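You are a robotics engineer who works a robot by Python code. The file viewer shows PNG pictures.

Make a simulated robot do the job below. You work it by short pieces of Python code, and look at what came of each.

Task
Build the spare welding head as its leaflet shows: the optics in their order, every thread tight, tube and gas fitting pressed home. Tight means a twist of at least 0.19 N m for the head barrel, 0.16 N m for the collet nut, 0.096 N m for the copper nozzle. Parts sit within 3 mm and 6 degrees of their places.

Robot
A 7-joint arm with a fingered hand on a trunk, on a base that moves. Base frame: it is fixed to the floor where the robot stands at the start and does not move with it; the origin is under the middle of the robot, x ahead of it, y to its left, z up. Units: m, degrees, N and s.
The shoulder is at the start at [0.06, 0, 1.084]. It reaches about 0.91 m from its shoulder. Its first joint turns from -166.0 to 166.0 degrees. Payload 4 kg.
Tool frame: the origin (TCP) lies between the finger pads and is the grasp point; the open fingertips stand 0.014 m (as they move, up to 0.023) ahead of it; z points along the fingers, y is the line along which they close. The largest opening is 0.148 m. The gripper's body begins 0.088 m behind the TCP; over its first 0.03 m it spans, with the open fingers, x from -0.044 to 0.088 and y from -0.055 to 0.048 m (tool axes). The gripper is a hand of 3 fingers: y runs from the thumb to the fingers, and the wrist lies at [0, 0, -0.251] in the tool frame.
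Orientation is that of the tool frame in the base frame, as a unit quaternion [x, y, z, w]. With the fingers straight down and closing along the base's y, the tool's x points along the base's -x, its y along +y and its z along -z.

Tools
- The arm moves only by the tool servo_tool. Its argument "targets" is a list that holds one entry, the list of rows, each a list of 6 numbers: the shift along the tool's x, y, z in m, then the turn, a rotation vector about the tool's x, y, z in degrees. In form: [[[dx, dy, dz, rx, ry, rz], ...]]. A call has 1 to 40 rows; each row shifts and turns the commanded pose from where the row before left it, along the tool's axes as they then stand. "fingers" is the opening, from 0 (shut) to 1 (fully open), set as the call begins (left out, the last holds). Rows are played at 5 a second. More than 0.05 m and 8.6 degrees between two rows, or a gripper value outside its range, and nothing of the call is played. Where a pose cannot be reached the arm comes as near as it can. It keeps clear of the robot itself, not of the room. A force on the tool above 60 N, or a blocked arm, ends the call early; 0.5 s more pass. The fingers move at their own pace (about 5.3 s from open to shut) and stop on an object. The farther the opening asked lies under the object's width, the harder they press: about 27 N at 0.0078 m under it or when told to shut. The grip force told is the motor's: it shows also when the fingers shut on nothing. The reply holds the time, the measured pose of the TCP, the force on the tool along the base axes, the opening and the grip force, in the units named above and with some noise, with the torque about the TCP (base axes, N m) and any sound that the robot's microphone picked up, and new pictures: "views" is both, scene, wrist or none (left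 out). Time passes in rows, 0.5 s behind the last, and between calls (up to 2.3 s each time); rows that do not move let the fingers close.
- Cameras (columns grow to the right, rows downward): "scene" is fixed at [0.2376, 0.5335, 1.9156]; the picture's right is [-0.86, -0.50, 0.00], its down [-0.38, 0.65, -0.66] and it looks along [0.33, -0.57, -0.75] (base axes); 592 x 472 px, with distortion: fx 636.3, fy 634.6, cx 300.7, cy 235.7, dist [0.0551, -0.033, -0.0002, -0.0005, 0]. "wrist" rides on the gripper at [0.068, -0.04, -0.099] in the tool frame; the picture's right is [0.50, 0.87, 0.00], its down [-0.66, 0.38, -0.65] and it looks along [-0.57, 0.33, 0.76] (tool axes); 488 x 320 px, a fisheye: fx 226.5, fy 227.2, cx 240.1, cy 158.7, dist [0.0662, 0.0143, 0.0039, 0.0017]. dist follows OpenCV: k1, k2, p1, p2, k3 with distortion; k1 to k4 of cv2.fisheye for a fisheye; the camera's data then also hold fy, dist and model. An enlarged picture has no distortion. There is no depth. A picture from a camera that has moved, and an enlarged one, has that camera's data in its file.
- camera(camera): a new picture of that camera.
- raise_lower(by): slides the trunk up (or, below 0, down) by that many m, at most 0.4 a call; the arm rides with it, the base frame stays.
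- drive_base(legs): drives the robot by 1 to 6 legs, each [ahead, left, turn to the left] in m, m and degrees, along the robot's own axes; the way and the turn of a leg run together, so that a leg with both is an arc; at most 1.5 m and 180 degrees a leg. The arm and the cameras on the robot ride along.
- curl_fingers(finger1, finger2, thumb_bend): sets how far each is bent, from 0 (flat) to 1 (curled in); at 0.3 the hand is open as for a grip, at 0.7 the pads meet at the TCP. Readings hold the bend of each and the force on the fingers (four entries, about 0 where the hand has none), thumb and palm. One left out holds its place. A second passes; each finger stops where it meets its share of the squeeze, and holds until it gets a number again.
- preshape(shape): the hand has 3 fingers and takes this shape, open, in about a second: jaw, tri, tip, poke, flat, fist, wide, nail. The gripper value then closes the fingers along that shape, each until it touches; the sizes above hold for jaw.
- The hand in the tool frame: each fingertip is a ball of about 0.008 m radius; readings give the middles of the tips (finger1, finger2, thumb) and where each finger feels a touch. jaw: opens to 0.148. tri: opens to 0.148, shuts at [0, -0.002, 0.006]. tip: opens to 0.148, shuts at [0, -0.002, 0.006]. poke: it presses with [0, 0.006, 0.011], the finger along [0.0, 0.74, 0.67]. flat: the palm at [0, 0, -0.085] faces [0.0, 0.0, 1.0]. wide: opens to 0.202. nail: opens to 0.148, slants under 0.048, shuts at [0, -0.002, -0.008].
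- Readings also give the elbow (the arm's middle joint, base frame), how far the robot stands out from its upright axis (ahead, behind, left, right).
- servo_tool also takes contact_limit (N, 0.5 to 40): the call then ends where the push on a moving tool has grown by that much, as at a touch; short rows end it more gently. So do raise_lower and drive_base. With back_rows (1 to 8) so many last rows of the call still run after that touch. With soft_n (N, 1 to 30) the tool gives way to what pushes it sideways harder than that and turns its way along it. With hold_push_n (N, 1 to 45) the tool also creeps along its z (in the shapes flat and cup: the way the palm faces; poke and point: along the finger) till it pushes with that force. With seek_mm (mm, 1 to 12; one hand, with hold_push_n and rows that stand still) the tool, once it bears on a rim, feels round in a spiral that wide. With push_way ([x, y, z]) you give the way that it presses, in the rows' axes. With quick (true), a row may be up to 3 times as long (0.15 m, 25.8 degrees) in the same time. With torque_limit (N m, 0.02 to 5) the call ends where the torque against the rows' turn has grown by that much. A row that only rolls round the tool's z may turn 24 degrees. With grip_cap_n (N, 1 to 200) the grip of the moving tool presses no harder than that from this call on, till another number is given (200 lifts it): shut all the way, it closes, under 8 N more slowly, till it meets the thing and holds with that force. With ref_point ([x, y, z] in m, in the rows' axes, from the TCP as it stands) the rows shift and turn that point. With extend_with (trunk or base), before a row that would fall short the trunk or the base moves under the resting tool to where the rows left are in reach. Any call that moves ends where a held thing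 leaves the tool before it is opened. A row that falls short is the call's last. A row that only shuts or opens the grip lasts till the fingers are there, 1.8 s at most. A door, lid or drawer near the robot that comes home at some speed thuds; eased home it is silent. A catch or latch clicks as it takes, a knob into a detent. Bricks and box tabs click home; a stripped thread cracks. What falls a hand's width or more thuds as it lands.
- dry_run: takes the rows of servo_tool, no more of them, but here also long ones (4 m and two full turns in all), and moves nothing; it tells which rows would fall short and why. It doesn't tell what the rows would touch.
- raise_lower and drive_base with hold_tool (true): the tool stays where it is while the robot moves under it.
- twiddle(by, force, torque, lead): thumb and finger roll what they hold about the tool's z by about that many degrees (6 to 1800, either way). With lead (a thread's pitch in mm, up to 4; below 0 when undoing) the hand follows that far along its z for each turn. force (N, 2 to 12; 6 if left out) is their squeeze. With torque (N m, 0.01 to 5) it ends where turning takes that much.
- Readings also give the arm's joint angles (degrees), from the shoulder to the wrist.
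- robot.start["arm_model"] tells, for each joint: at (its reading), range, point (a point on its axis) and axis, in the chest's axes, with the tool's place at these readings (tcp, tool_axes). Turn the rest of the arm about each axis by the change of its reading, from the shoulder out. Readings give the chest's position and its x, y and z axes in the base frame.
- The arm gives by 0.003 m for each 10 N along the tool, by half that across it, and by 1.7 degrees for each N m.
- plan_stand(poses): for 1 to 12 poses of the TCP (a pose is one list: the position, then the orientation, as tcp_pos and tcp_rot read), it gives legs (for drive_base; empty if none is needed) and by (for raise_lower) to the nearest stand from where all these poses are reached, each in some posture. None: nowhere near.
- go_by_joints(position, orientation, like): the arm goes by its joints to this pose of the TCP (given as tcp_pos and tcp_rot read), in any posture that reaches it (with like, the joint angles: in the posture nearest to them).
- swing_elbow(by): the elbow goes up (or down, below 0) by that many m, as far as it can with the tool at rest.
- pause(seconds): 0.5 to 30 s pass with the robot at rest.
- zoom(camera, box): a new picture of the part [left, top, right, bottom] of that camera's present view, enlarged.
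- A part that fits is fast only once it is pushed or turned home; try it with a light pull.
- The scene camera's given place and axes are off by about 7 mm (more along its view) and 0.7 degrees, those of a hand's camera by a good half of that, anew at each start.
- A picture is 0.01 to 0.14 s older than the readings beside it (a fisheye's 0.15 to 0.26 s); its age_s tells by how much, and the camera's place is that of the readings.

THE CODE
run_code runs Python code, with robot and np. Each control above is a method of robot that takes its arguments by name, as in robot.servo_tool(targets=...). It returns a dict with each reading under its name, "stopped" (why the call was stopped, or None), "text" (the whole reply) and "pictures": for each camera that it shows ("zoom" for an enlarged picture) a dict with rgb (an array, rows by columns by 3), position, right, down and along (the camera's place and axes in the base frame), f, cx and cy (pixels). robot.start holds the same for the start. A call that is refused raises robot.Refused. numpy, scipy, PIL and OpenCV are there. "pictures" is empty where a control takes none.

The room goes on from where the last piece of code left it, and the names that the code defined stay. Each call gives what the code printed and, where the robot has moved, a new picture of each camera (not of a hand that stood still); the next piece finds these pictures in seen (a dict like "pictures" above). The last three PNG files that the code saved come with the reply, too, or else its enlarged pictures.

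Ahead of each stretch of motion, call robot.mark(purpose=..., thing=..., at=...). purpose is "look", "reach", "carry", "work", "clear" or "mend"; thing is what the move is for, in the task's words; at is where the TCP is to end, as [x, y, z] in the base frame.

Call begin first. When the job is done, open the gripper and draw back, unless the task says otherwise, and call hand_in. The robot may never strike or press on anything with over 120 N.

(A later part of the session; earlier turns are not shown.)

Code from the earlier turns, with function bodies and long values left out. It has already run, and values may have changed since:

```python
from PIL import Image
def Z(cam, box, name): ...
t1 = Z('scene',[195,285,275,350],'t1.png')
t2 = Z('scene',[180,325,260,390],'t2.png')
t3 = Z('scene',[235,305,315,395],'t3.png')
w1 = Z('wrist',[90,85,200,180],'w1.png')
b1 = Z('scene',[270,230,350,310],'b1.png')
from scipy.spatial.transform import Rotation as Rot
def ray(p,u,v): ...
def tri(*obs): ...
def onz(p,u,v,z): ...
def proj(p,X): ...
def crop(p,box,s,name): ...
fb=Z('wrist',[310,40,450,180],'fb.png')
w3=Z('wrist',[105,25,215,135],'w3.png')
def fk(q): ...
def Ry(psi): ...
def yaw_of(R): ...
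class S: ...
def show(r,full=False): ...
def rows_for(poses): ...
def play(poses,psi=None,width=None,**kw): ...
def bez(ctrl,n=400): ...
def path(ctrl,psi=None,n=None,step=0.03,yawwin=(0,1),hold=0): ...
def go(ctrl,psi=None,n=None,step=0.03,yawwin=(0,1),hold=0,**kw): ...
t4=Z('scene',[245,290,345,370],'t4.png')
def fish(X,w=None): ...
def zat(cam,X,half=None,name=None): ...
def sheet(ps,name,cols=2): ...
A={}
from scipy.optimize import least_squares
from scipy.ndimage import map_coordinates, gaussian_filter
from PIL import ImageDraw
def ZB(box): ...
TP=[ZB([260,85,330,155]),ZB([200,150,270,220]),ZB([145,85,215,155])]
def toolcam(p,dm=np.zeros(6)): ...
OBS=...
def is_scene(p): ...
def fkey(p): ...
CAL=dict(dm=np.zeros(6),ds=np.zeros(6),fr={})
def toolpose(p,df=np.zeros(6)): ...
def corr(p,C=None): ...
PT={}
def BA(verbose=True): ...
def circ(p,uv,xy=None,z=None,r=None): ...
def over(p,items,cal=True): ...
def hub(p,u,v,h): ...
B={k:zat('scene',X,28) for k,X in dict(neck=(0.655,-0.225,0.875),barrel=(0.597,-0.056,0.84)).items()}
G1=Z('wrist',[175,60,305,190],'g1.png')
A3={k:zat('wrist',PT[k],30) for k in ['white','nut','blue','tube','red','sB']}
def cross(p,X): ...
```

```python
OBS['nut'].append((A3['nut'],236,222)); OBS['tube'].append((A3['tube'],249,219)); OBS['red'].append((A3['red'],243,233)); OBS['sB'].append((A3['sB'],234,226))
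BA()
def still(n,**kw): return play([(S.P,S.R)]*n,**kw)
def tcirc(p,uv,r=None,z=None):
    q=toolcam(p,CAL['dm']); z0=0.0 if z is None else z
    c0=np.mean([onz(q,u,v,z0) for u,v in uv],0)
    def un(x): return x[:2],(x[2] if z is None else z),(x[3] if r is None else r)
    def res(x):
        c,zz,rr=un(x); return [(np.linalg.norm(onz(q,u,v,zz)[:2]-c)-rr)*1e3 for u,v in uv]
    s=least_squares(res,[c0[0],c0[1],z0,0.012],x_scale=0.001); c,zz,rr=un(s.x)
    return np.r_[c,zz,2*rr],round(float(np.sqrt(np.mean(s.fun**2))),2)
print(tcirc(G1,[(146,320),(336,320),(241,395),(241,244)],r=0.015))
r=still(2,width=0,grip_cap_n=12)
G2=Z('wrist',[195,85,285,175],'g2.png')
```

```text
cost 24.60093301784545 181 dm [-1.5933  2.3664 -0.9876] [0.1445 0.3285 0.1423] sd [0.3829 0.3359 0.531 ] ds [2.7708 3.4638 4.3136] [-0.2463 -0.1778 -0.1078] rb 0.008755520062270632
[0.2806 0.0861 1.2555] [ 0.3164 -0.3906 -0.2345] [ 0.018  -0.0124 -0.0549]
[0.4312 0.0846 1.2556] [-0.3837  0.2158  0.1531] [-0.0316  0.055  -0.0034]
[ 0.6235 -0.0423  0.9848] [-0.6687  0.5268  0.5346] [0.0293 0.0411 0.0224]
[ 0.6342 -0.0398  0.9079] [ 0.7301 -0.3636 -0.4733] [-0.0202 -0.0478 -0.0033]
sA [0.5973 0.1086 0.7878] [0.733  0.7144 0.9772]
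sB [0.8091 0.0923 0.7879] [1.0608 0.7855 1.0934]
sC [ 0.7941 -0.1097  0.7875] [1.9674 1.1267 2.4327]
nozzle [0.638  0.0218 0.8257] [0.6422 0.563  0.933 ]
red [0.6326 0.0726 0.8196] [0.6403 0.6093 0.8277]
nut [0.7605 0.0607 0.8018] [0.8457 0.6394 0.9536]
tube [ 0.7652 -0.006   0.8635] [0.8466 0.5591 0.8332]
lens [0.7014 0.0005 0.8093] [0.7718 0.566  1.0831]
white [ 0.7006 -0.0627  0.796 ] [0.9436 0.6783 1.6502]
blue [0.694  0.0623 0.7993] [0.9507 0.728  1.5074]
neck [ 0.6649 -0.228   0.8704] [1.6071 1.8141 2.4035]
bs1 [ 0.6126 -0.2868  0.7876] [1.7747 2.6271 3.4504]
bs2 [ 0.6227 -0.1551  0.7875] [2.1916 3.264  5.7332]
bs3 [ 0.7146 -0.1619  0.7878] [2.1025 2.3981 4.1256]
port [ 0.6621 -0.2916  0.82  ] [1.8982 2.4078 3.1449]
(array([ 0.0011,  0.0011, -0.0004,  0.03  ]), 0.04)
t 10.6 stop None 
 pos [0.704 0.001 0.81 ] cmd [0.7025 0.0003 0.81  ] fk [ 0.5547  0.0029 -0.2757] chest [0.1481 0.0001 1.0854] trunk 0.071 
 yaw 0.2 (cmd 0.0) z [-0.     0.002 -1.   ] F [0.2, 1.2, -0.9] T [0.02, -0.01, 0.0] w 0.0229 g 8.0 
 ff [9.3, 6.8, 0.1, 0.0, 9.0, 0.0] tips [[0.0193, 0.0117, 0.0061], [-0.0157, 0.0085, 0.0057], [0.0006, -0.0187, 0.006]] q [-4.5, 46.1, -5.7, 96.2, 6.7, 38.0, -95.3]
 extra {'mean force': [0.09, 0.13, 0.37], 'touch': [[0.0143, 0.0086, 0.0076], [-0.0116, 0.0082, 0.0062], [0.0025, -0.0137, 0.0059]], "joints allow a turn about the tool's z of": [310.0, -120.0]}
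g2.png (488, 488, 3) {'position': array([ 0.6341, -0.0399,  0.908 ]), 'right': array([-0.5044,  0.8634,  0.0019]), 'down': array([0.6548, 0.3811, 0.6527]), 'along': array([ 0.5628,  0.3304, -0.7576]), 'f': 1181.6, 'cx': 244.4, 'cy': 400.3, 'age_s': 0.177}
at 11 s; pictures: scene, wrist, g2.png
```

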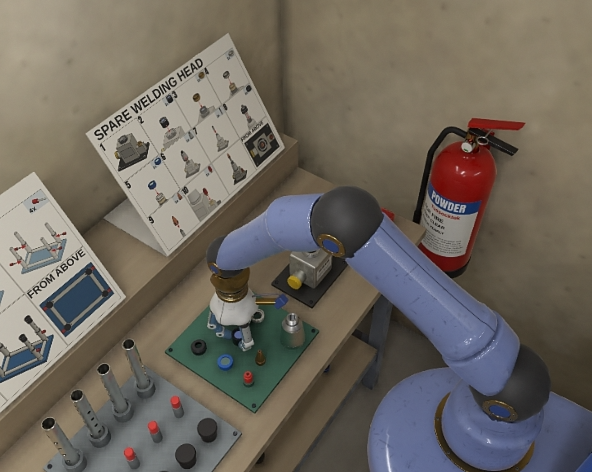

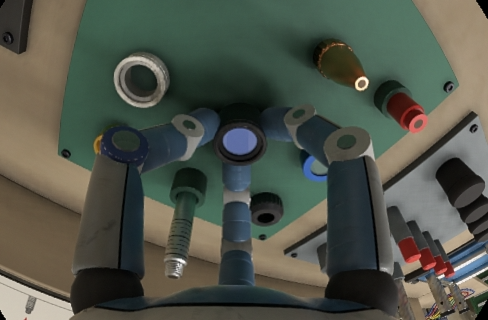

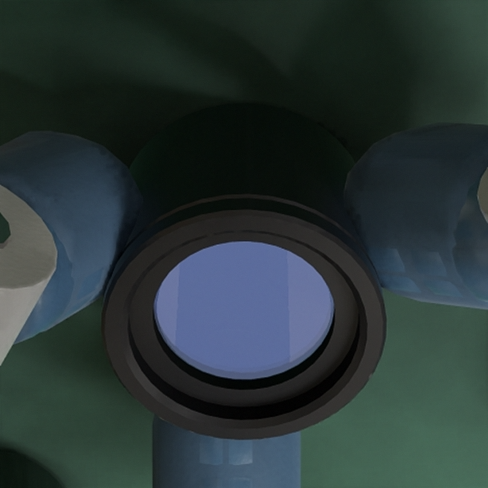

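```python
def efit(p,c,dia,tool=True,arc=(0,360),win=6,fix='r',pol=0,it=3,ax=None,draw=None):
    """edge fit of a level circle; angles measured from the direction toward the camera; fix: 'r' known diameter, 'z' known height"""
    q=toolcam(p,CAL['dm']) if tool else corr(p); img=gaussian_filter(p['rgb'].astype(float),(0.8,0.8,0)); img=np.log(img+25)
    c=np.array(c,float); a0=np.arctan2(*(q['position']-c)[1::-1]); arcs=arc if isinstance(arc,list) else [arc]
    an=a0+np.radians(np.concatenate([np.arange(a_,b_,3.) for a_,b_ in arcs])); E=np.stack([np.cos(an),np.sin(an),0*an],1)
    for k in range(it):
        U=proj(q,c+dia/2*E); T=proj(q,c+dia/2*np.stack([np.cos(an+.01),np.sin(an+.01),0*an],1))-U
        N=np.stack([T[:,1],-T[:,0]],1); N/=np.linalg.norm(N,axis=1)[:,None]; N*=np.sign(np.sum(N*(U-proj(q,c)),1))[:,None]
        w_=win if k==0 else max(2.5,win/2**k); s=np.arange(-w_,w_+.01,0.25); P=U[:,None]+s[None,:,None]*N[:,None]
        I=np.stack([map_coordinates(img[...,j],[P[...,1],P[...,0]],order=1,mode='nearest') for j in range(3)],-1); G=np.gradient(I,axis=1)
        g=np.linalg.norm(G,axis=-1) if pol==0 else pol*G.sum(-1); g=gaussian_filter(g,(0,2))
        pts=P[np.arange(len(an)),g.argmax(1)]; ok=(pts>2).all(1)&(pts[:,0]<img.shape[1]-3)&(pts[:,1]<img.shape[0]-3); pts=pts[ok]
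        D=np.array([ray(q,u,v)[1] for u,v in pts]); o=q['position']
        def un(x): return (np.array([x[0],x[1],x[2] if fix=='r' else c[2]]), x[3] if fix=='z' else dia)
        def res(x):
            cc,dd=un(x); X=o+D*((cc[2]-o[2])/D[:,2])[:,None]; return (np.linalg.norm((X-cc)[:,:2],axis=1)-dd/2)*1e3
        sol=least_squares(res,np.r_[c,dia],x_scale=0.001,loss='cauchy',f_scale=0.1); c,dia=un(sol.x)
    if draw is not None:
        dr=ImageDraw.Draw(draw)
        for u,v in pts: dr.point((u,v),fill=(0,255,0))
        aa=np.linspace(0,6.283,70)
        for u,v in proj(q,c+dia/2*np.stack([np.cos(aa),np.sin(aa),0*aa],1)): dr.point((u,v),fill=(255,0,255))
    print('  fit c(mm)',np.round(c*1e3,2),'dia %.2f'%(dia*1e3),'med %.2f'%np.median(np.abs(sol.fun)))
    return c,dia
IM=lambda p: Image.fromarray(p['rgb'])
ZT=0.7858
OB={'tube':(0.7652,-0.006,[(0.0135,0.805),(0.007,0.864)]),'barrel':(0.606,-0.054,[(0.028,0.80),(0.025,0.835),(0.023,0.855),(0.012,0.868)]),
'nozzle':(0.638,0.0218,[(0.011,0.80),(0.008,0.813),(0.005,0.826)]),'red':(0.6326,0.0726,[(0.012,0.798),(0.0085,0.82)]),'nut':(0.7605,0.0607,[(0.016,0.802)]),
'white':(0.7006,-0.0627,[(0.015,0.796)]),'brass':(0.7553,-0.0665,[(0.015,0.80)]),'blue':(0.694,0.0623,[(0.015,0.80)]),
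'body':(0.665,-0.228,[(0.048,0.857),(0.021,0.871)]),'knob':(0.669,-0.168,[(0.02,0.84)])}
def handpts(w):
    t=np.clip((w-0.045)/0.103,-0.45,1); J=np.array([[w/2+0.008,0.006],[0.045+0.033*t,-0.012-0.007*t],[0.057+0.011*t,-0.043-0.006*t],[0.036,-0.09]]); out=[]
    for az in np.radians([30,150,270]):
        for i in range(3):
            for s_ in np.linspace(0,1,5): rz=J[i]*(1-s_)+J[i+1]*s_; out.append([rz[0]*np.cos(az),rz[0]*np.sin(az),rz[1],[0.009,0.0125,0.0145,0.012][i]*(1-s_)+[0.009,0.0125,0.0145,0.012][i+1]*s_])
    out.append([0.075,-0.043,-0.108,0.02]); return np.array(out)
def clear(poses,w,skip=(),held=None):
    H=handpts(w)
    if held: H=np.vstack([H]+[[held[0]*np.cos(a_),held[0]*np.sin(a_),held[1],0] for a_ in np.linspace(0,6.28,12)])
    X=np.array([H[:,:3]@R.T+p for p,R in poses]); out={}
    for k,(x,y,pr) in OB.items():
        if k in skip: continue
        d=np.hypot(X[...,0]-x,X[...,1]-y)
        m=min((np.hypot(np.maximum(d-r_,0),np.maximum(X[...,2]-z_,0))-H[:,3]).min() for r_,z_ in pr)
        if m<0.03: out[k]=round(m*1e3,1)
    return out
im=IM(G2); efit(G2,[0.0015,0.0011,-0.0004],0.030,draw=im)
pa=path([[0.7025,0.0003,0.93],[0.70,-0.01,0.96],[0.665,-0.229,0.97],[0.6664,-0.229,0.915]],step=0.04,hold=1)
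cl=clear(pa,0.025,held=(0.015,0.024)); print(len(pa),cl)
if min(cl.values())>4:
    robot.mark(purpose='carry',thing='black lens cell (first optic)',at=[0.666,-0.229,0.883])
    r=play(pa); R4=r
    N1=Z('wrist',[180,50,300,170],'n1.png'); N1s=zat('scene',(0.655,-0.225,0.885),35,'n1s.png')
```

```text
fit c(mm) [ 1.76  1.14 -1.75] dia 30.00 med 0.06
14 {'tube': np.float64(15.5), 'nozzle': np.float64(11.0), 'nut': np.float64(27.6), 'white': np.float64(18.0), 'blue': np.float64(28.8), 'body': np.float64(20.0)}
t 13.8 stop None 
 pos [ 0.6663 -0.2284  0.9141] cmd [ 0.6664 -0.229   0.915 ] fk [ 0.5193 -0.2263 -0.1706] chest [0.1482 0.0004 1.0827] trunk 0.071 
 yaw 0.2 (cmd 0.0) z [-0.     0.002 -1.   ] F [-0.6, -0.3, -0.4] T [0.02, 0.0, -0.01] w 0.0218 g 8.0 
 ff [10.1, 6.1, 0.1, 0.0, 9.7, 0.1] tips [[0.0193, 0.0117, 0.0061], [-0.0159, 0.0094, 0.0046], [-0.0002, -0.0185, 0.0066]] q [20.0, 37.4, -8.9, 90.1, 6.8, 53.0, -121.7]
 extra {'touch': [[0.0149, 0.0086, 0.0053], [-0.0101, 0.0068, 0.0063], [0.0022, -0.0135, 0.0063]], "joints allow a turn about the tool's z of": [330.0, -90.0]}
n1.png (488, 488, 3) {'position': array([ 0.599 , -0.2678,  1.0121]), 'right': array([-0.5039,  0.8638,  0.0015]), 'down': array([0.6538, 0.3803, 0.6541]), 'along': array([ 0.5644,  0.3305, -0.7564]), 'f': 848.1, 'cx': 244.2, 'cy': 442.6, 'age_s': 0.165}
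at 14 s; pictures: scene, wrist, n1.png, n1s.png
```

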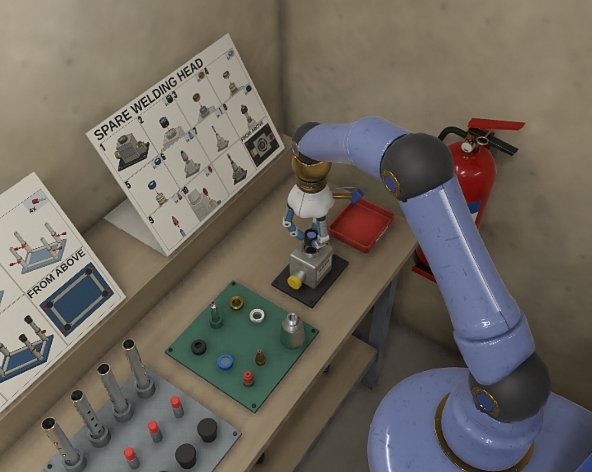

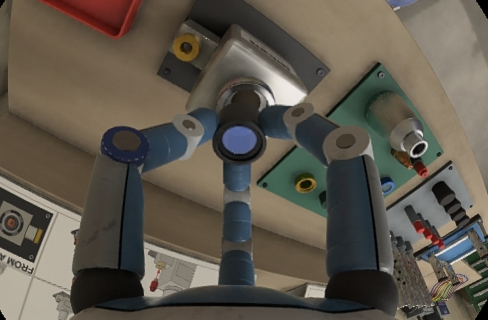

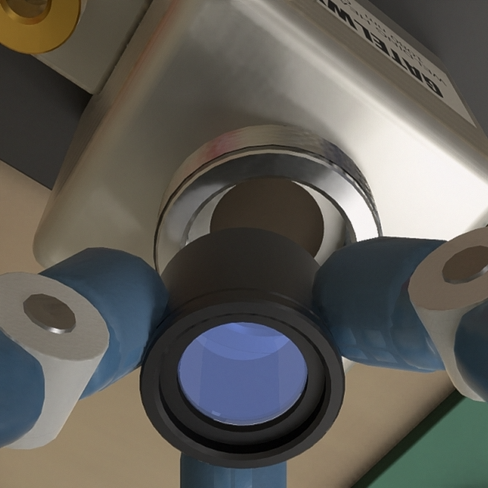

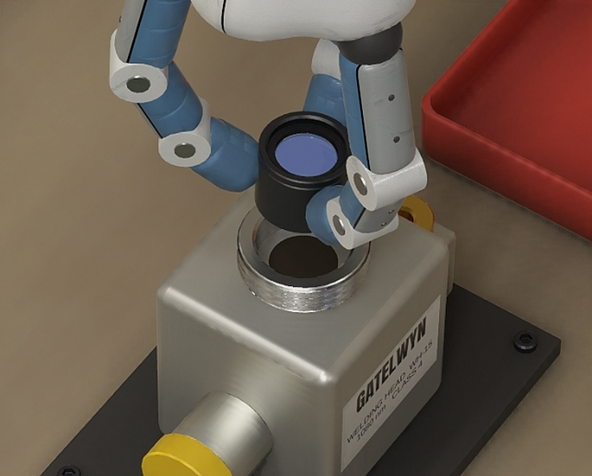

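```python
A4={k:zat('wrist',PT[k],30) for k in ['port','bs1','bs2','bs3','sC']}
A4['brass']=zat('wrist',(0.7553,-0.0665,0.799),30); A4['barrel']=zat('wrist',(0.606,-0.054,0.83),55)
sheet([cross(A4[k],PT[k]) for k in ['port','bs1','bs3','sC']]+[A4['brass'],A4['barrel']],'s1.png',3)
N2=ZB([205,65,285,145]); N3=ZB([205,100,275,170])
i3=IM(N3); efit(N3,[0.0015,0.0011,-0.0015],0.030,draw=i3,win=10)
sheet([N2,i3],'s2.png')
```

```text
240.3 248.9
225.8 -64.0
223.2 243.1
228.3 231.8
  fit c(mm) [ 1.78  0.86 -1.24] dia 30.00 med 0.10
at 14 s; pictures: s1.png, s2.png
```

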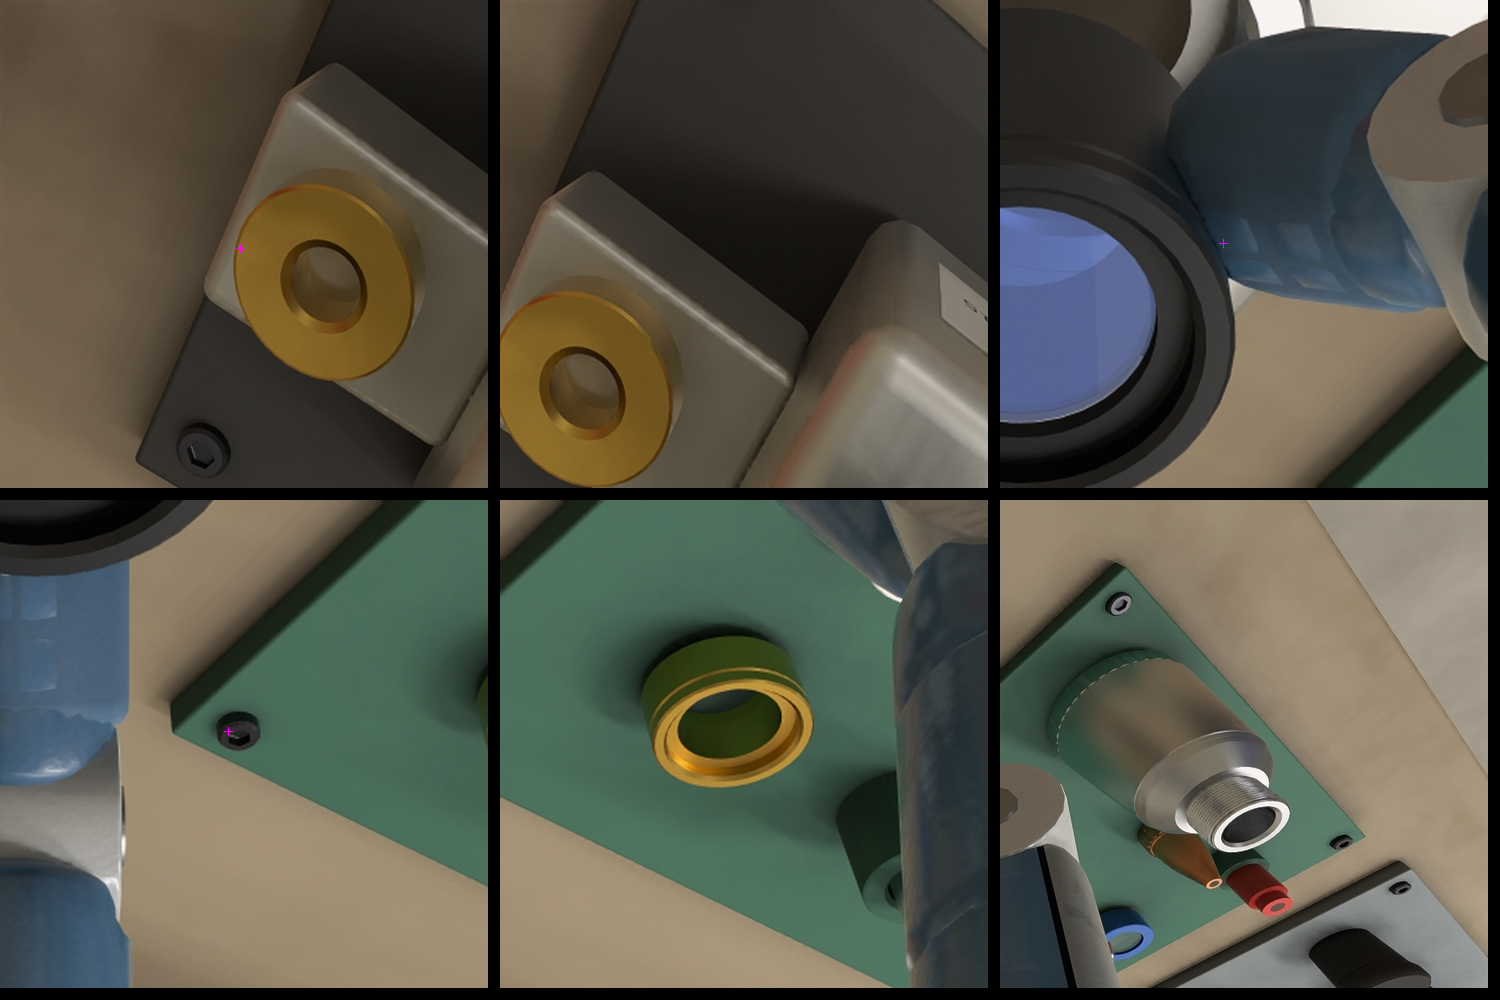

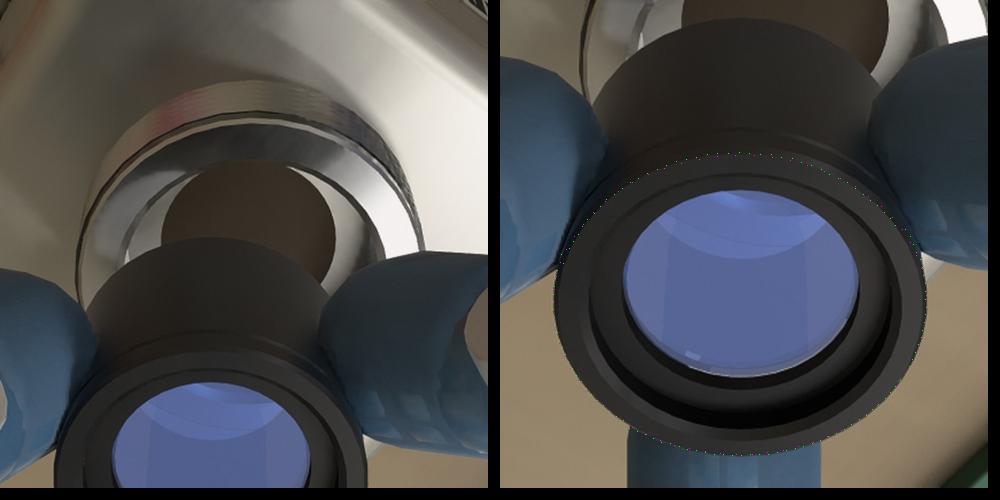

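```python
print(onz(b1,496,190,0.79),onz(N1s,525,341,0.79))
OBS['port'].append((A4['port'],324,286)); OBS['sC'].append((A4['sC'],238,237))
OBS['brass']=[(t1,305.5,125),(A4['brass'],232,232)]
OBS['sD']=[(t4,404,241),(A4['barrel'],120,105),(B['barrel'],468,251)]
OBS['barrel']=[(B['barrel'],289,138),(A4['barrel'],251,326)]
OBS['sA'].append((A4['barrel'],342,344)); OBS['red'].append((A4['barrel'],277,407)); OBS['nozzle'].append((A4['barrel'],214,384))
BA()
for k in OBS: print(k,[np.round(proj(corr(p),PT[k])-[u,v],1).tolist() for p,u,v in OBS[k]])
```

```text
[ 0.6073 -0.2946  0.79  ] [ 0.6069 -0.2941  0.79  ]
cost 35.25054184399695 211 dm [-1.6327  2.3262 -1.0166] [0.1552 0.3583 0.0805] sd [0.377 0.31  0.523] ds [5.2025 2.2477 4.3166] [-0.3409 -0.1238 -0.13  ] rb 0.0087531560681938
[0.2806 0.0861 1.2555] [ 0.6448 -0.4884 -0.5055] [-0.0141 -0.0125  0.0223]
[0.4312 0.0846 1.2556] [-0.3658  0.3423  0.1175] [-0.0003  0.0671 -0.0213]
[ 0.599  -0.2678  1.0121] [-0.2017 -1.0542  0.0325] [-0.0281 -0.0213 -0.0063]
[ 0.6235 -0.0423  0.9848] [-0.7684  1.0479  0.6027] [ 0.0492  0.0448 -0.0071]
[ 0.6342 -0.0398  0.9079] [ 0.6807  0.11   -0.2582] [-0.0184 -0.0427  0.0024]
sA [0.5972 0.1088 0.7882] [0.708  0.669  0.8762]
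sB [0.8086 0.0928 0.7883] [0.9994 0.7543 1.0231]
sC [ 0.7934 -0.1089  0.7882] [0.8823 0.6319 1.0366]
nozzle [0.6378 0.0222 0.8262] [0.5888 0.5445 0.7843]
red [0.6324 0.0729 0.8199] [0.6175 0.582  0.7605]
nut [0.7602 0.0611 0.8022] [0.783  0.6149 0.8765]
tube [ 0.7649 -0.0055  0.8639] [0.7371 0.5343 0.7599]
lens [0.7012 0.0009 0.8096] [0.6982 0.5543 0.9845]
white [ 0.7003 -0.0621  0.7964] [0.8285 0.6511 1.5055]
blue [0.6937 0.0628 0.7999] [0.9135 0.7058 1.4514]
neck [ 0.6638 -0.2257  0.8727] [1.32   1.7171 2.2615]
bs1 [ 0.6112 -0.2834  0.7913] [1.4452 2.4331 3.2172]
bs2 [ 0.6226 -0.1545  0.7878] [2.1336 3.2989 5.751 ]
bs3 [ 0.7139 -0.1608  0.7888] [1.9377 2.3294 3.9997]
port [ 0.6568 -0.2811  0.8326] [0.8038 0.8364 1.6341]
brass [ 0.7542 -0.0653  0.8   ] [0.7438 0.6319 0.9413]
sD [ 0.5816 -0.0929  0.7883] [0.5875 0.6363 0.9229]
barrel [ 0.6091 -0.0552  0.8663] [0.541  0.5846 0.7628]
sA [[0.3, 0.1], [-0.0, 0.5], [0.1, 0.4], [-0.3, -0.6], [0.0, -0.1]]
sB [[-0.3, 0.4], [-0.6, -0.1], [0.4, -0.5], [-0.2, 0.4]]
sC [[-0.1, -0.1], [0.1, -0.1], [0.0, 0.0]]
nozzle [[-0.0, -0.5], [-0.1, -0.6], [0.7, -0.7], [0.6, 0.5], [-0.4, 0.2]]
red [[-0.4, 0.1], [-1.2, -0.3], [-0.1, -0.0], [1.6, 0.1], [-0.6, -0.4], [0.1, 0.0]]
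nut [[0.0, 0.2], [-0.1, -1.1], [0.1, -0.4], [-0.1, 0.7], [-0.2, 0.4]]
tube [[0.0, -0.0], [-0.8, -0.2], [0.1, 0.7], [-0.6, -0.4], [0.7, 0.0]]
lens [[0.2, 0.1], [0.2, -0.1], [-0.3, 0.5]]
white [[-0.2, -0.1], [0.2, -0.3]]
blue [[0.1, 0.2], [-0.0, 0.1], [-0.4, 0.2]]
neck [[0.7, -0.5], [1.0, -0.3], [-0.2, 0.8]]
bs1 [[-0.7, 0.3], [-0.0, -0.0], [-0.2, -0.5]]
bs2 [[-0.2, -0.5], [0.8, -0.6]]
bs3 [[-0.0, 0.2], [-0.4, 0.2]]
port [[0.8, 0.1], [0.5, 4.7], [-0.5, -0.4]]
brass [[0.3, 0.3], [-0.6, 0.9]]
sD [[-0.0, 0.2], [0.0, -0.1], [-0.1, -0.1]]
barrel [[-0.4, -0.2], [0.2, -0.5]]
at 14 s; pictures: none, as the robot has not moved
```

```python
outer=[(86,270),(105,215),(150,163),(200,134),(256,125),(320,139),(375,178),(408,220),(419,248)]
inner=[(122,255),(135,222),(165,187),(205,166),(255,159),(310,170),(355,200),(378,230),(387,258)]
for z in (0.872,0.875,0.878):
    print(z,circ(N2,outer,z=z),circ(N2,inner,z=z),circ(B['neck'],[(242,211),(371,211),(306,163),(306,260)],z=z))
i2=IM(N2); ib=IM(B['neck'])
for z in (0.862,0.865,0.868):
    c0,_=circ(N2,[(162,240),(336,235),(178,190),(312,183)],z=z); efit(N2,c0[:3],c0[3],tool=False,arc=[(45,95),(-100,-45)],fix='z',draw=i2,win=4)
    c0,_=circ(B['neck'],[(262,242),(349,242),(306,209)],z=z); efit(B['neck'],c0[:3],c0[3],tool=False,arc=(85,275),fix='z',draw=ib,win=3)
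print('lens bottom')
c0,_=tcirc(N2,[(211,237),(130,264),(290,266),(95,300),(322,298)],z=0.022); print(c0)
efit(N2,c0[:3],0.030,arc=(-55,55),fix='',draw=i2)
print(toolpose(N2,CAL['fr'][fkey(N2)]))
sheet([i2,ib],'s1.png')
```

```text
0.872 (array([ 0.6641, -0.2225,  0.872 ,  0.0403]), 0.22) (array([ 0.664 , -0.2226,  0.872 ,  0.0328]), 0.12) (array([ 0.664 , -0.2264,  0.872 ,  0.0322]), 0.18)
0.875 (array([ 0.6627, -0.2235,  0.875 ,  0.0394]), 0.21) (array([ 0.6626, -0.2236,  0.875 ,  0.0321]), 0.12) (array([ 0.6628, -0.2242,  0.875 ,  0.0321]), 0.18)
0.878 (array([ 0.6614, -0.2244,  0.878 ,  0.0386]), 0.21) (array([ 0.6612, -0.2245,  0.878 ,  0.0314]), 0.11) (array([ 0.6616, -0.222 ,  0.878 ,  0.032 ]), 0.18)
  fit c(mm) [ 663.26 -223.4   862.  ] dia 22.05 med 0.00
  fit c(mm) [ 663.34 -224.58  862.  ] dia 21.86 med 0.01
  fit c(mm) [ 662.02 -224.26  865.  ] dia 21.61 med 0.00
  fit c(mm) [ 662.15 -222.42  865.  ] dia 21.80 med 0.01
  fit c(mm) [ 660.77 -225.11  868.  ] dia 21.17 med 0.00
  fit c(mm) [ 660.96 -220.27  868.  ] dia 21.73 med 0.01
lens bottom
[0.0022 0.0005 0.022  0.0274]
  fit c(mm) [ 1.41  0.26 22.  ] dia 30.00 med 0.19
(array([ 0.6669, -0.2289,  0.9129]), array([[-1.    , -0.0044, -0.0006],
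       [-0.0044,  1.    ,  0.0006],
       [ 0.0006,  0.0006, -1.    ]]))
at 14 s; pictures: s1.png
```

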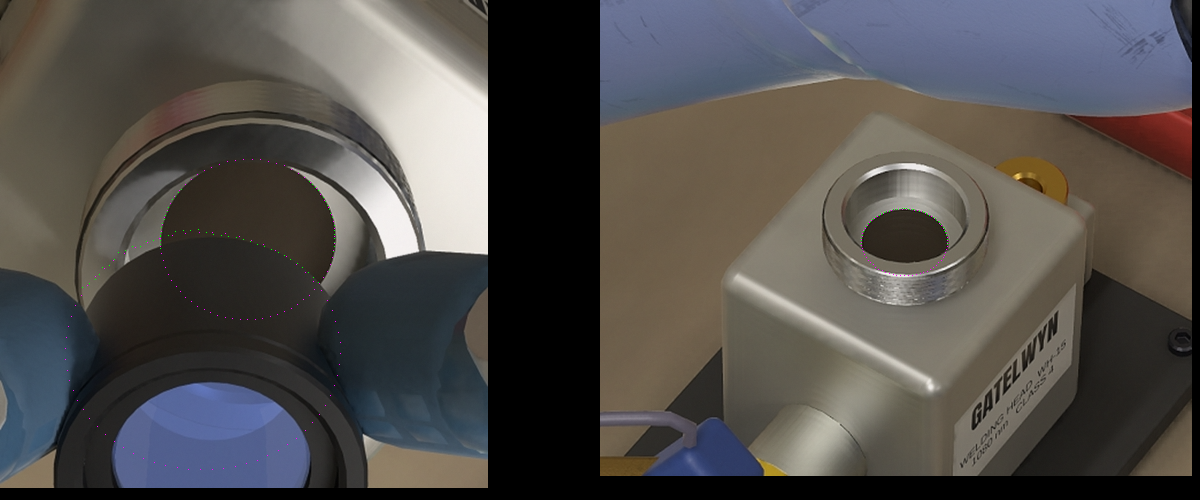

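```python
NECK=np.array([0.6626,-0.2237,0.8754])
OB['body']=(0.6626,-0.2237,[(0.048,0.862),(0.021,0.876)])
T=S.P+[-0.0027,0.0043,0]
pa=[(np.array([S.P[0]+(T[0]-S.P[0])*f_,S.P[1]+(T[1]-S.P[1])*f_,S.P[2]-dz]),S.R) for f_,dz in [(0.5,0.003),(0.9,0.007),(1,0.011),(1,0.014),(1,0.017),(1,0.020),(1,0.023)]]
r=play(pa,contact_limit=4)
N4=Z('wrist',[185,70,295,180],'n1.png'); N4s=zat('scene',(0.655,-0.225,0.885),30,'n1s.png')
```

```text
t 16.0 stop stopped in row 7: the force on the tool changed by as much as was asked; the commanded pose now lies on the row's line, as far along as the tool got 
 pos [ 0.6637 -0.2257  0.8926] cmd [ 0.6637 -0.2247  0.892 ] fk [ 0.5168 -0.2232 -0.1918] chest [0.1481 0.0005 1.0827] trunk 0.071 
 yaw 0.2 (cmd 0.0) z [-0.002  0.002 -1.   ] F [-0.3, 0.0, 1.0] T [0.01, 0.04, -0.01] w 0.0228 g 10.6 
 ff [13.7, 6.7, 0.0, 0.1, 11.8, 0.1] tips [[0.0193, 0.0117, 0.0061], [-0.0159, 0.0094, 0.0046], [0.0002, -0.0186, 0.006]] q [20.1, 38.9, -8.4, 91.7, 6.9, 50.0, -121.6]
 extra {'touch': [[0.0162, 0.009, 0.0067], [-0.0102, 0.0078, 0.0061], [0.0019, -0.0148, 0.0058]], "joints allow a turn about the tool's z of": [330.0, -100.0], 'stopped in row 7': "the force on the tool changed by as much as was asked; the commanded pose now lies on the row's line, as far along as the tool got"}
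n1.png (488, 488, 3) {'position': array([ 0.5969, -0.2656,  0.9929]), 'right': array([-0.5044,  0.8635,  0.0019]), 'down': array([0.6545, 0.381 , 0.653 ]), 'along': array([ 0.5632,  0.3305, -0.7574]), 'f': 947.8, 'cx': 244.3, 'cy': 394.5, 'age_s': 0.187}
at 16 s; pictures: scene, wrist, n1.png, n1s.png
```

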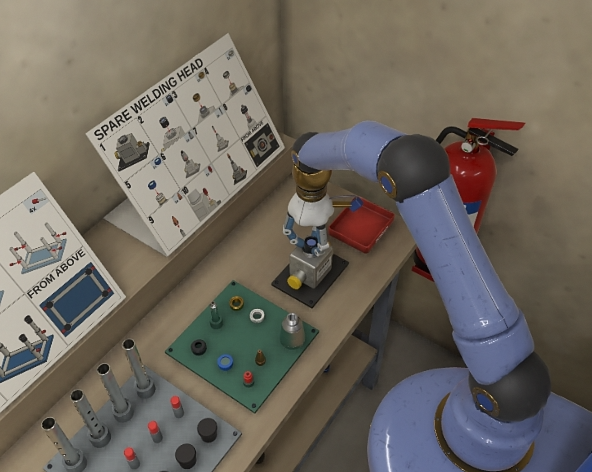

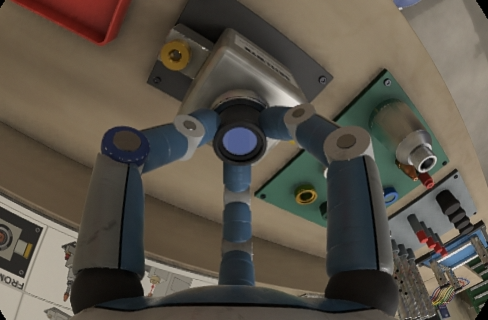

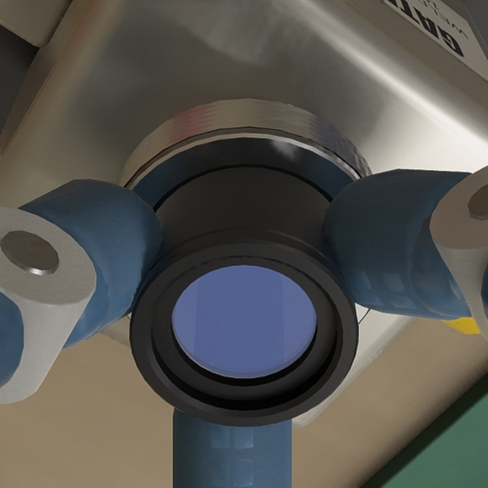

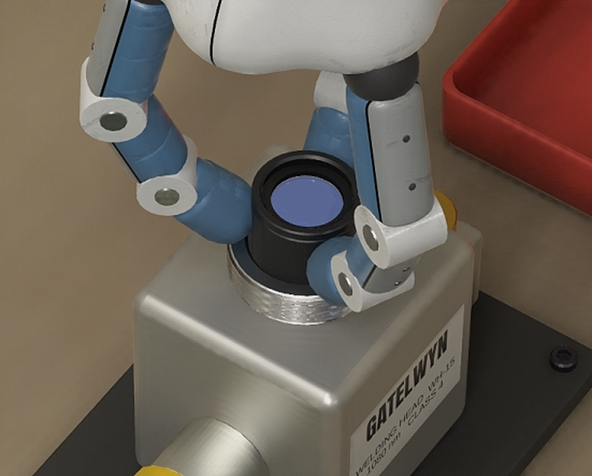

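```python
i=IM(N4); efit(N4,[0.0015,0.0011,-0.0015],0.030,draw=i,win=8)
print(tcirc(N4,[(133,190),(170,156),(210,137),(248,133),(295,139),(335,160),(357,181)],r=0.01965))
print(tcirc(N2,outer,r=0.01965))
A5=zat('wrist',PT['port'],30)
i5=IM(A5); i4=IM(A4['port'])
c,dp=efit(A4['port'],PT['port'],0.020,tool=False,fix='z',draw=i4,arc=(70,290))
efit(A5,c,dp,tool=False,fix='r',draw=i5,win=14,arc=(70,290)); print(toolpose(A5)[0])
sheet([i,i4,i5],'s1.png',3)
```

```text
fit c(mm) [ 1.28  1.49 -1.21] dia 30.00 med 0.07
(array([0.0013, 0.0024, 0.0202, 0.0393]), 0.08)
(array([0.0044, 0.0053, 0.0374, 0.0393]), 0.21)
  fit c(mm) [ 656.86 -281.02  832.58] dia 21.32 med 0.01
  fit c(mm) [ 657.27 -281.04  833.68] dia 21.32 med 0.02
[ 0.6649 -0.2257  0.8936]
at 16 s; pictures: s1.png
```

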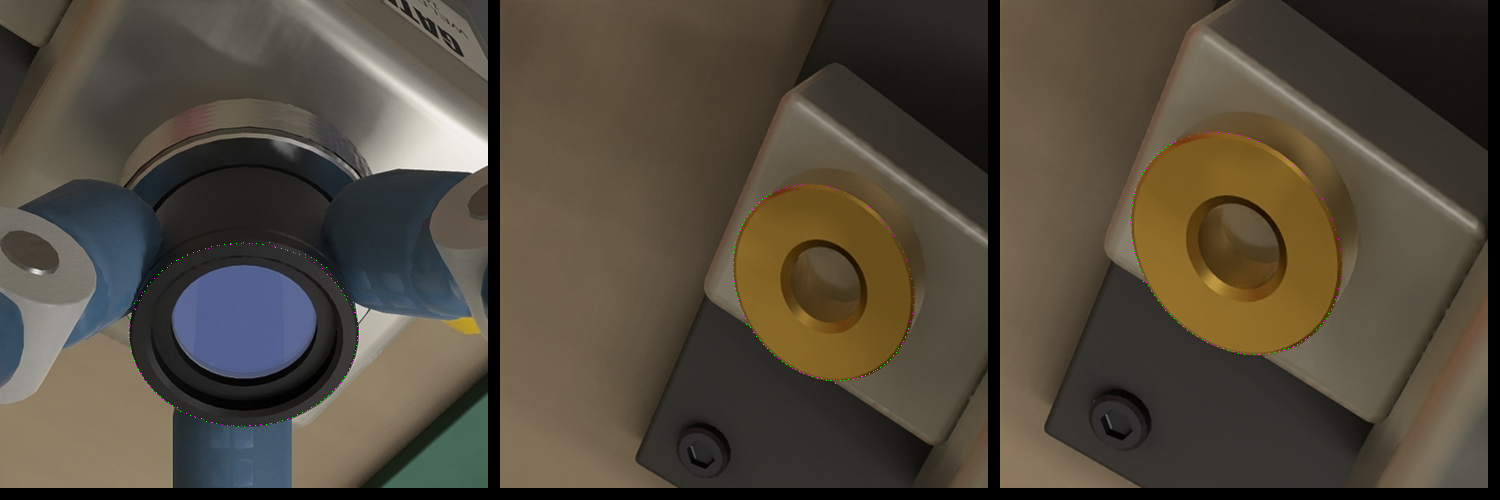

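```python
S.P=np.array([0.6643,-0.2255,0.8926]); S.R=Rot.from_rotvec([0.0015,0,0]).as_matrix()@Ry(0.2); S.psi=0.2
r=play([(S.P+[-0.0004,0.0007,-0.0015],S.R),(S.P+[-0.0004,0.0007,-0.0035],S.R)],contact_limit=6)
N4=Z('wrist',[185,70,295,180],'n1.png'); N4s=zat('scene',(0.655,-0.225,0.885),30,'n1s.png')
efit(N4,[0.0015,0.0011,-0.0015],0.030,win=8)
PORT=np.array([0.65686,-0.28102,0.83258]); DPORT=0.02132
def locate():
    p=zat('wrist',PORT,30); c,_=efit(p,PORT,DPORT,tool=False,fix='r',win=16,arc=(70,290),it=4); t=toolpose(p,CAL['fr'].get(fkey(p),np.zeros(6)))[0]; print('  tcp by port',t+PORT-c); return t+PORT-c
locate()
```

```text
t 17.3 stop stopped in row 2: the force on the tool changed by as much as was asked; the commanded pose now lies on the row's line, as far along as the tool got 
 pos [ 0.6641 -0.2248  0.8925] cmd [ 0.6639 -0.2248  0.8891] fk [ 0.5164 -0.2225 -0.1919] chest [0.1481 0.0004 1.0827] trunk 0.071 
 yaw 0.2 (cmd 0.2) z [-0.002  0.002 -1.   ] F [0.2, -1.2, 1.2] T [0.03, 0.01, 0.04] w 0.0229 g 12.0 
 ff [16.0, 8.1, 0.0, 0.0, 13.3, 0.0] tips [[0.0196, 0.0111, 0.0054], [-0.0151, 0.0089, 0.0058], [0.0002, -0.0186, 0.006]] q [20.0, 38.8, -8.4, 91.9, 6.8, 49.9, -121.5]
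 extra {'touch': [[0.016, 0.0079, 0.007], [-0.01, 0.0071, 0.0051], [0.0016, -0.0141, 0.0062]], "joints allow a turn about the tool's z of": [330.0, -100.0], 'stopped in row 2': "the force on the tool changed by as much as was asked; the commanded pose now lies on the row's line, as far along as the tool got"}
n1.png (488, 488, 3) {'position': array([ 0.5962, -0.2642,  0.9912]), 'right': array([-0.5035,  0.864 ,  0.0001]), 'down': array([0.6546, 0.3814, 0.6527]), 'along': array([ 0.5639,  0.3286, -0.7576]), 'f': 947.8, 'cx': 244.3, 'cy': 394.5, 'age_s': 0.186}
  fit c(mm) [ 1.46  0.79 -1.57] dia 30.00 med 0.09
  fit c(mm) [ 656.96 -280.87  832.13] dia 21.32 med 0.02
  tcp by port [ 0.6642 -0.2247  0.8923]
at 17 s; pictures: scene, wrist, n1.png, n1s.png
```

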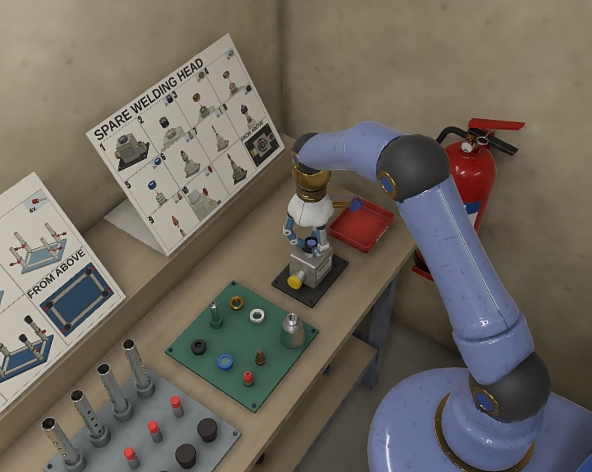

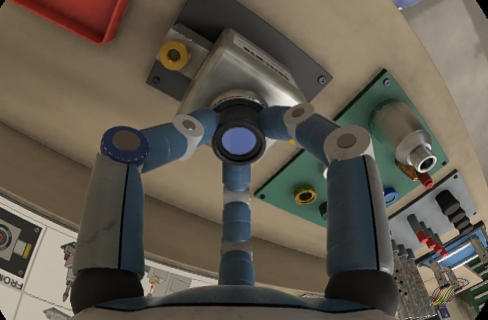

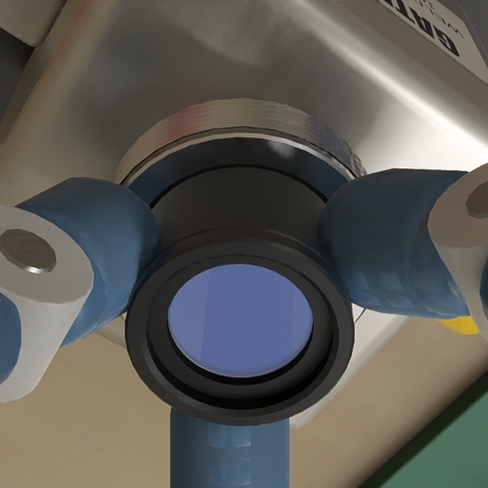

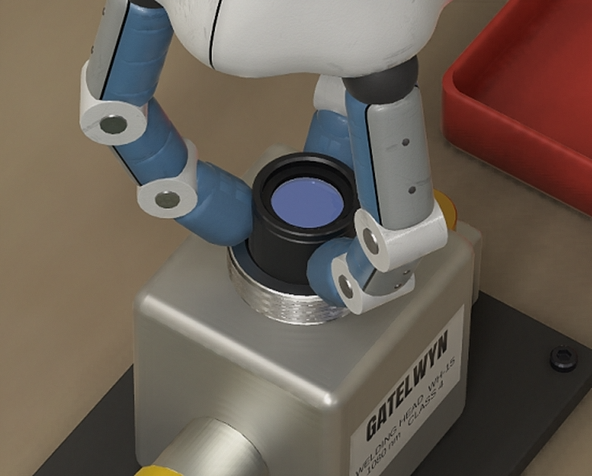

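```python
S.P=np.array([0.6641,-0.2247,0.8923])
robot.mark(purpose='clear',thing='black lens cell (first optic)',at=[0.6641,-0.2247,0.8925])
r=still(1,width=0.042)
N4=Z('wrist',[185,70,295,180],'n1.png'); N4s=zat('scene',(0.655,-0.225,0.885),30,'n1s.png')
locate()
```

```text
t 18.6 stop None 
 pos [ 0.6642 -0.2232  0.8906] cmd [ 0.6641 -0.2247  0.8923] fk [ 0.5166 -0.2223 -0.1923] chest [0.1482 0.0005 1.0827] trunk 0.071 
 yaw 0.2 (cmd 0.2) z [-0.     0.002 -1.   ] F [1.0, 0.2, -1.2] T [0.0, 0.02, -0.03] w 0.0432 g 0.1 
 ff [0.0, 0.0, 0.1, 0.0, 0.1, 0.0] tips [[0.0258, 0.0159, 0.006], [-0.0244, 0.0149, 0.0057], [-0.0003, -0.0295, 0.0061]] q [20.0, 38.8, -8.4, 92.0, 6.9, 49.7, -121.5]
 extra {'mean force': [0.45, -0.15, 1.17], "joints allow a turn about the tool's z of": [330.0, -100.0]}
n1.png (488, 488, 3) {'position': array([ 0.5965, -0.2648,  0.9915]), 'right': array([-0.5039,  0.8637, -0.0004]), 'down': array([0.6536, 0.3816, 0.6536]), 'along': array([ 0.5647,  0.3291, -0.7569]), 'f': 947.8, 'cx': 244.3, 'cy': 394.5, 'age_s': 0.182}
  fit c(mm) [ 657.51 -281.6   833.33] dia 21.32 med 0.02
  tcp by port [ 0.664  -0.2245  0.8915]
at 19 s; pictures: scene, wrist, n1.png, n1s.png
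```

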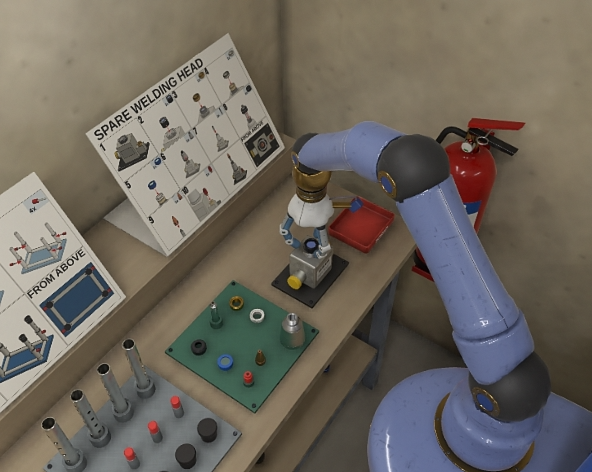

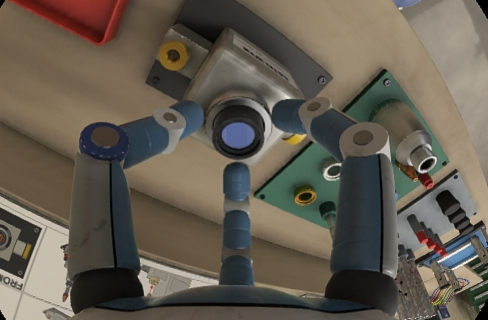

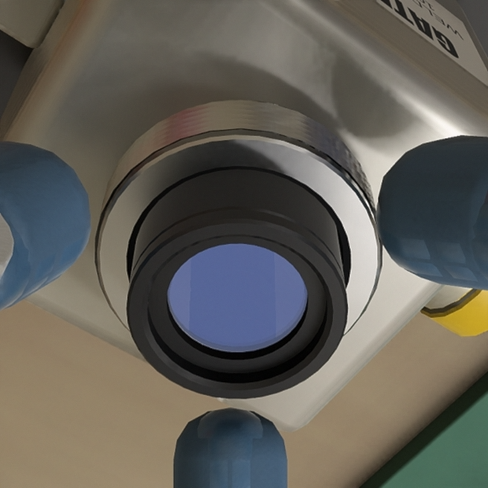

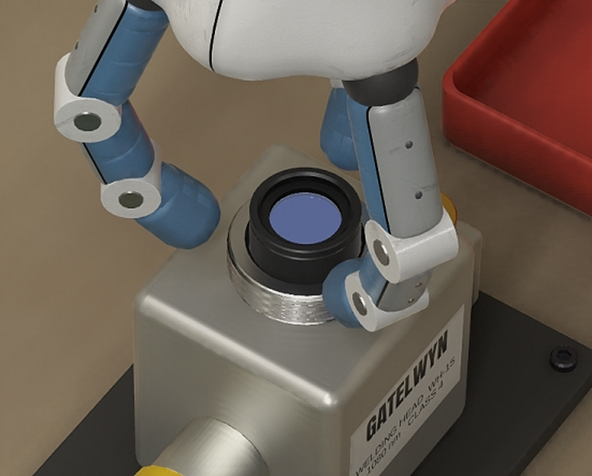

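```python
i=IM(N4); c0,_=tcirc(N4,[(126,310),(348,310),(237,398),(237,222)],r=0.015); c,_=efit(N4,c0[:3],0.030,draw=i,win=4)
print('neck',tcirc(N4,[(100,245),(378,245),(238,135),(135,178),(343,180),(112,300),(366,298)],r=0.01965))
def tipfit(p,uv,az):
    q=toolcam(p,CAL['dm']); e=np.array([np.cos(np.radians(az)),np.sin(np.radians(az)),0])
    s=least_squares(lambda x:[(np.linalg.norm(np.cross(e*x[0]+[0,0,x[1]]-q['position'],ray(q,u,v)[1]))-0.00875)*1e3 for u,v in uv],[0.025,0.006],x_scale=0.001); return s.x*1e3
print(tipfit(N1,[(80,250),(110,248),(140,257),(160,278),(168,300)],270),tipfit(N1,[(380,238),(345,248),(322,266),(312,295)],30))
print(tipfit(N4,[(35,146),(70,166),(89,197),(88,225),(70,255)],270),tipfit(N4,[(440,139),(408,152),(382,180),(378,215),(395,252)],30))
S.P=np.array([0.664,-0.2245,0.8915])
pa=path([[0.664,-0.2245,0.96],[0.69,-0.19,0.95],[0.7545,-0.0655,0.93],[0.7545,-0.0655,0.82]],psi=0,step=0.04,hold=1)
OB['stack']=(0.6626,-0.2237,[(0.015,0.888)])
cl=clear(pa,0.043); print(len(pa),cl,clear(pa[2:],0.043))
if min(clear(pa[2:],0.043).values())>4:
    robot.mark(purpose='reach',thing='brass spacer ring (second optic)',at=[0.7545,-0.0655,0.802])
    r=play(pa,psi=0)
    G1=Z('wrist',[185,60,295,170],'g1.png'); print(toolpose(G1)[0])
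    i=IM(G1); c,_=efit(G1,[0,0,0.020],0.030,draw=i,win=16,arc=(75,285),it=4); i.save('g1.png')
```

```text
fit c(mm) [0.86 0.66 4.71] dia 30.00 med 0.00
neck (array([0.0024, 0.0001, 0.0146, 0.0393]), 0.18)
[20.744   6.8322] [23.7445  6.2356]
[30.8408  6.3791] [32.0482  6.1793]
12 {'tube': np.float64(25.8), 'white': np.float64(14.9), 'brass': np.float64(10.5), 'body': np.float64(8.4), 'stack': np.float64(4.5)} {'tube': np.float64(25.8), 'white': np.float64(14.9), 'brass': np.float64(10.5)}
t 21.3 stop None 
 pos [ 0.7548 -0.0649  0.8199] cmd [ 0.7545 -0.0655  0.82  ] fk [ 0.6059 -0.0611 -0.2643] chest [0.1483 0.0005 1.0832] trunk 0.071 
 yaw 0.2 (cmd 0.0) z [-0.002  0.002 -1.   ] F [-0.5, 0.1, -0.1] T [0.04, 0.03, -0.01] w 0.043 g 0.0 
 ff [0.1, 0.0, 0.1, 0.0, 0.0, 0.0] tips [[0.0248, 0.0152, 0.0065], [-0.0244, 0.0149, 0.0057], [-0.0003, -0.0295, 0.0061]] q [2.4, 52.1, -6.3, 80.8, 6.8, 47.6, -101.4]
 extra {"joints allow a turn about the tool's z of": [310.0, -110.0]}
g1.png (488, 488, 3) {'position': array([ 0.6873, -0.1042,  0.921 ]), 'right': array([-0.5046,  0.8634, -0.0006]), 'down': array([0.6532, 0.3822, 0.6536]), 'along': array([ 0.5646,  0.3294, -0.7568]), 'f': 938.1, 'cx': 244.3, 'cy': 438.3, 'age_s': 0.172}
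[ 0.7554 -0.0644  0.8217]
  fit c(mm) [-1.44 -0.44 21.44] dia 30.00 med 0.04
at 21 s; pictures: scene, wrist, g1.png
```

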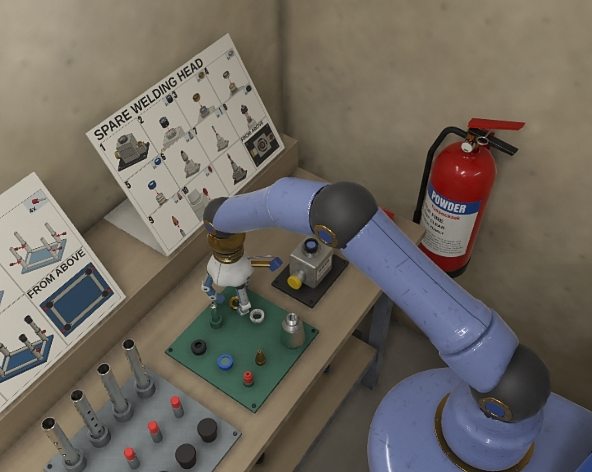

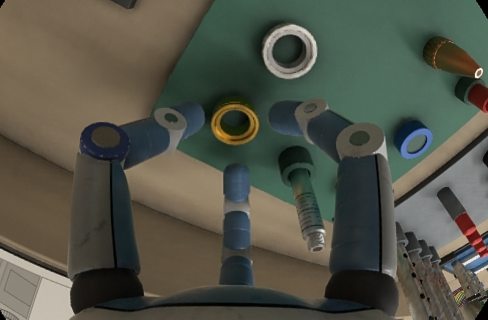

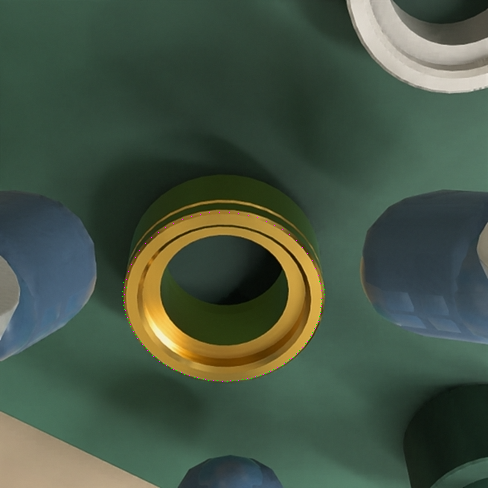

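```python
cb=c.copy()
def zfit(p,uv,xy,dia,z0):
    q=toolcam(p,CAL['dm'])
    s=least_squares(lambda x:[(np.linalg.norm(onz(q,u,v,x[0])[:2]-xy[:2])-dia/2)*1e3 for u,v in uv],[z0],x_scale=0.001); return round(s.x[0]*1e3,2)
def rzfit(p,uv,xy,z0,d0=0.02):
    q=toolcam(p,CAL['dm'])
    s=least_squares(lambda x:[(np.linalg.norm(onz(q,u,v,x[0])[:2]-xy[:2])-x[1]/2)*1e3 for u,v in uv],[z0,d0],x_scale=0.001); return s.x*1e3
bt=rzfit(G1,[(161,289),(289,289),(225,236),(225,345)],cb,0.024); print('bore top',bt,'bottom',zfit(G1,[(225,304)],cb,bt[1]/1e3,0.035),'wall bottom',zfit(G1,[(226,175)],cb,0.03,0.032),'groove',zfit(G1,[(226,201)],cb,0.03,0.024))
Wn=zat('wrist',PT['white'],40); i=IM(Wn); cw,_=efit(Wn,PT['white'],0.03,tool=False,arc=(80,280),win=18,it=4,draw=i)
Bn=zat('wrist',PT['blue'],30); i2=IM(Bn); cbl,_=efit(Bn,PT['blue'],0.03,tool=False,arc=(80,280),win=14,it=4,draw=i2)
Tn=zat('wrist',(0.765,-0.0055,0.83),65)
sheet([i,i2,Tn],'s1.png',3)
```

```text
bore top [24.1884 19.6469] bottom 36.4 wall bottom 33.47 groove 24.92
  fit c(mm) [701.44 -62.34 799.11] dia 30.00 med 0.00
  fit c(mm) [694.4   67.96 795.1 ] dia 30.00 med 0.20
at 21 s; pictures: s1.png
```

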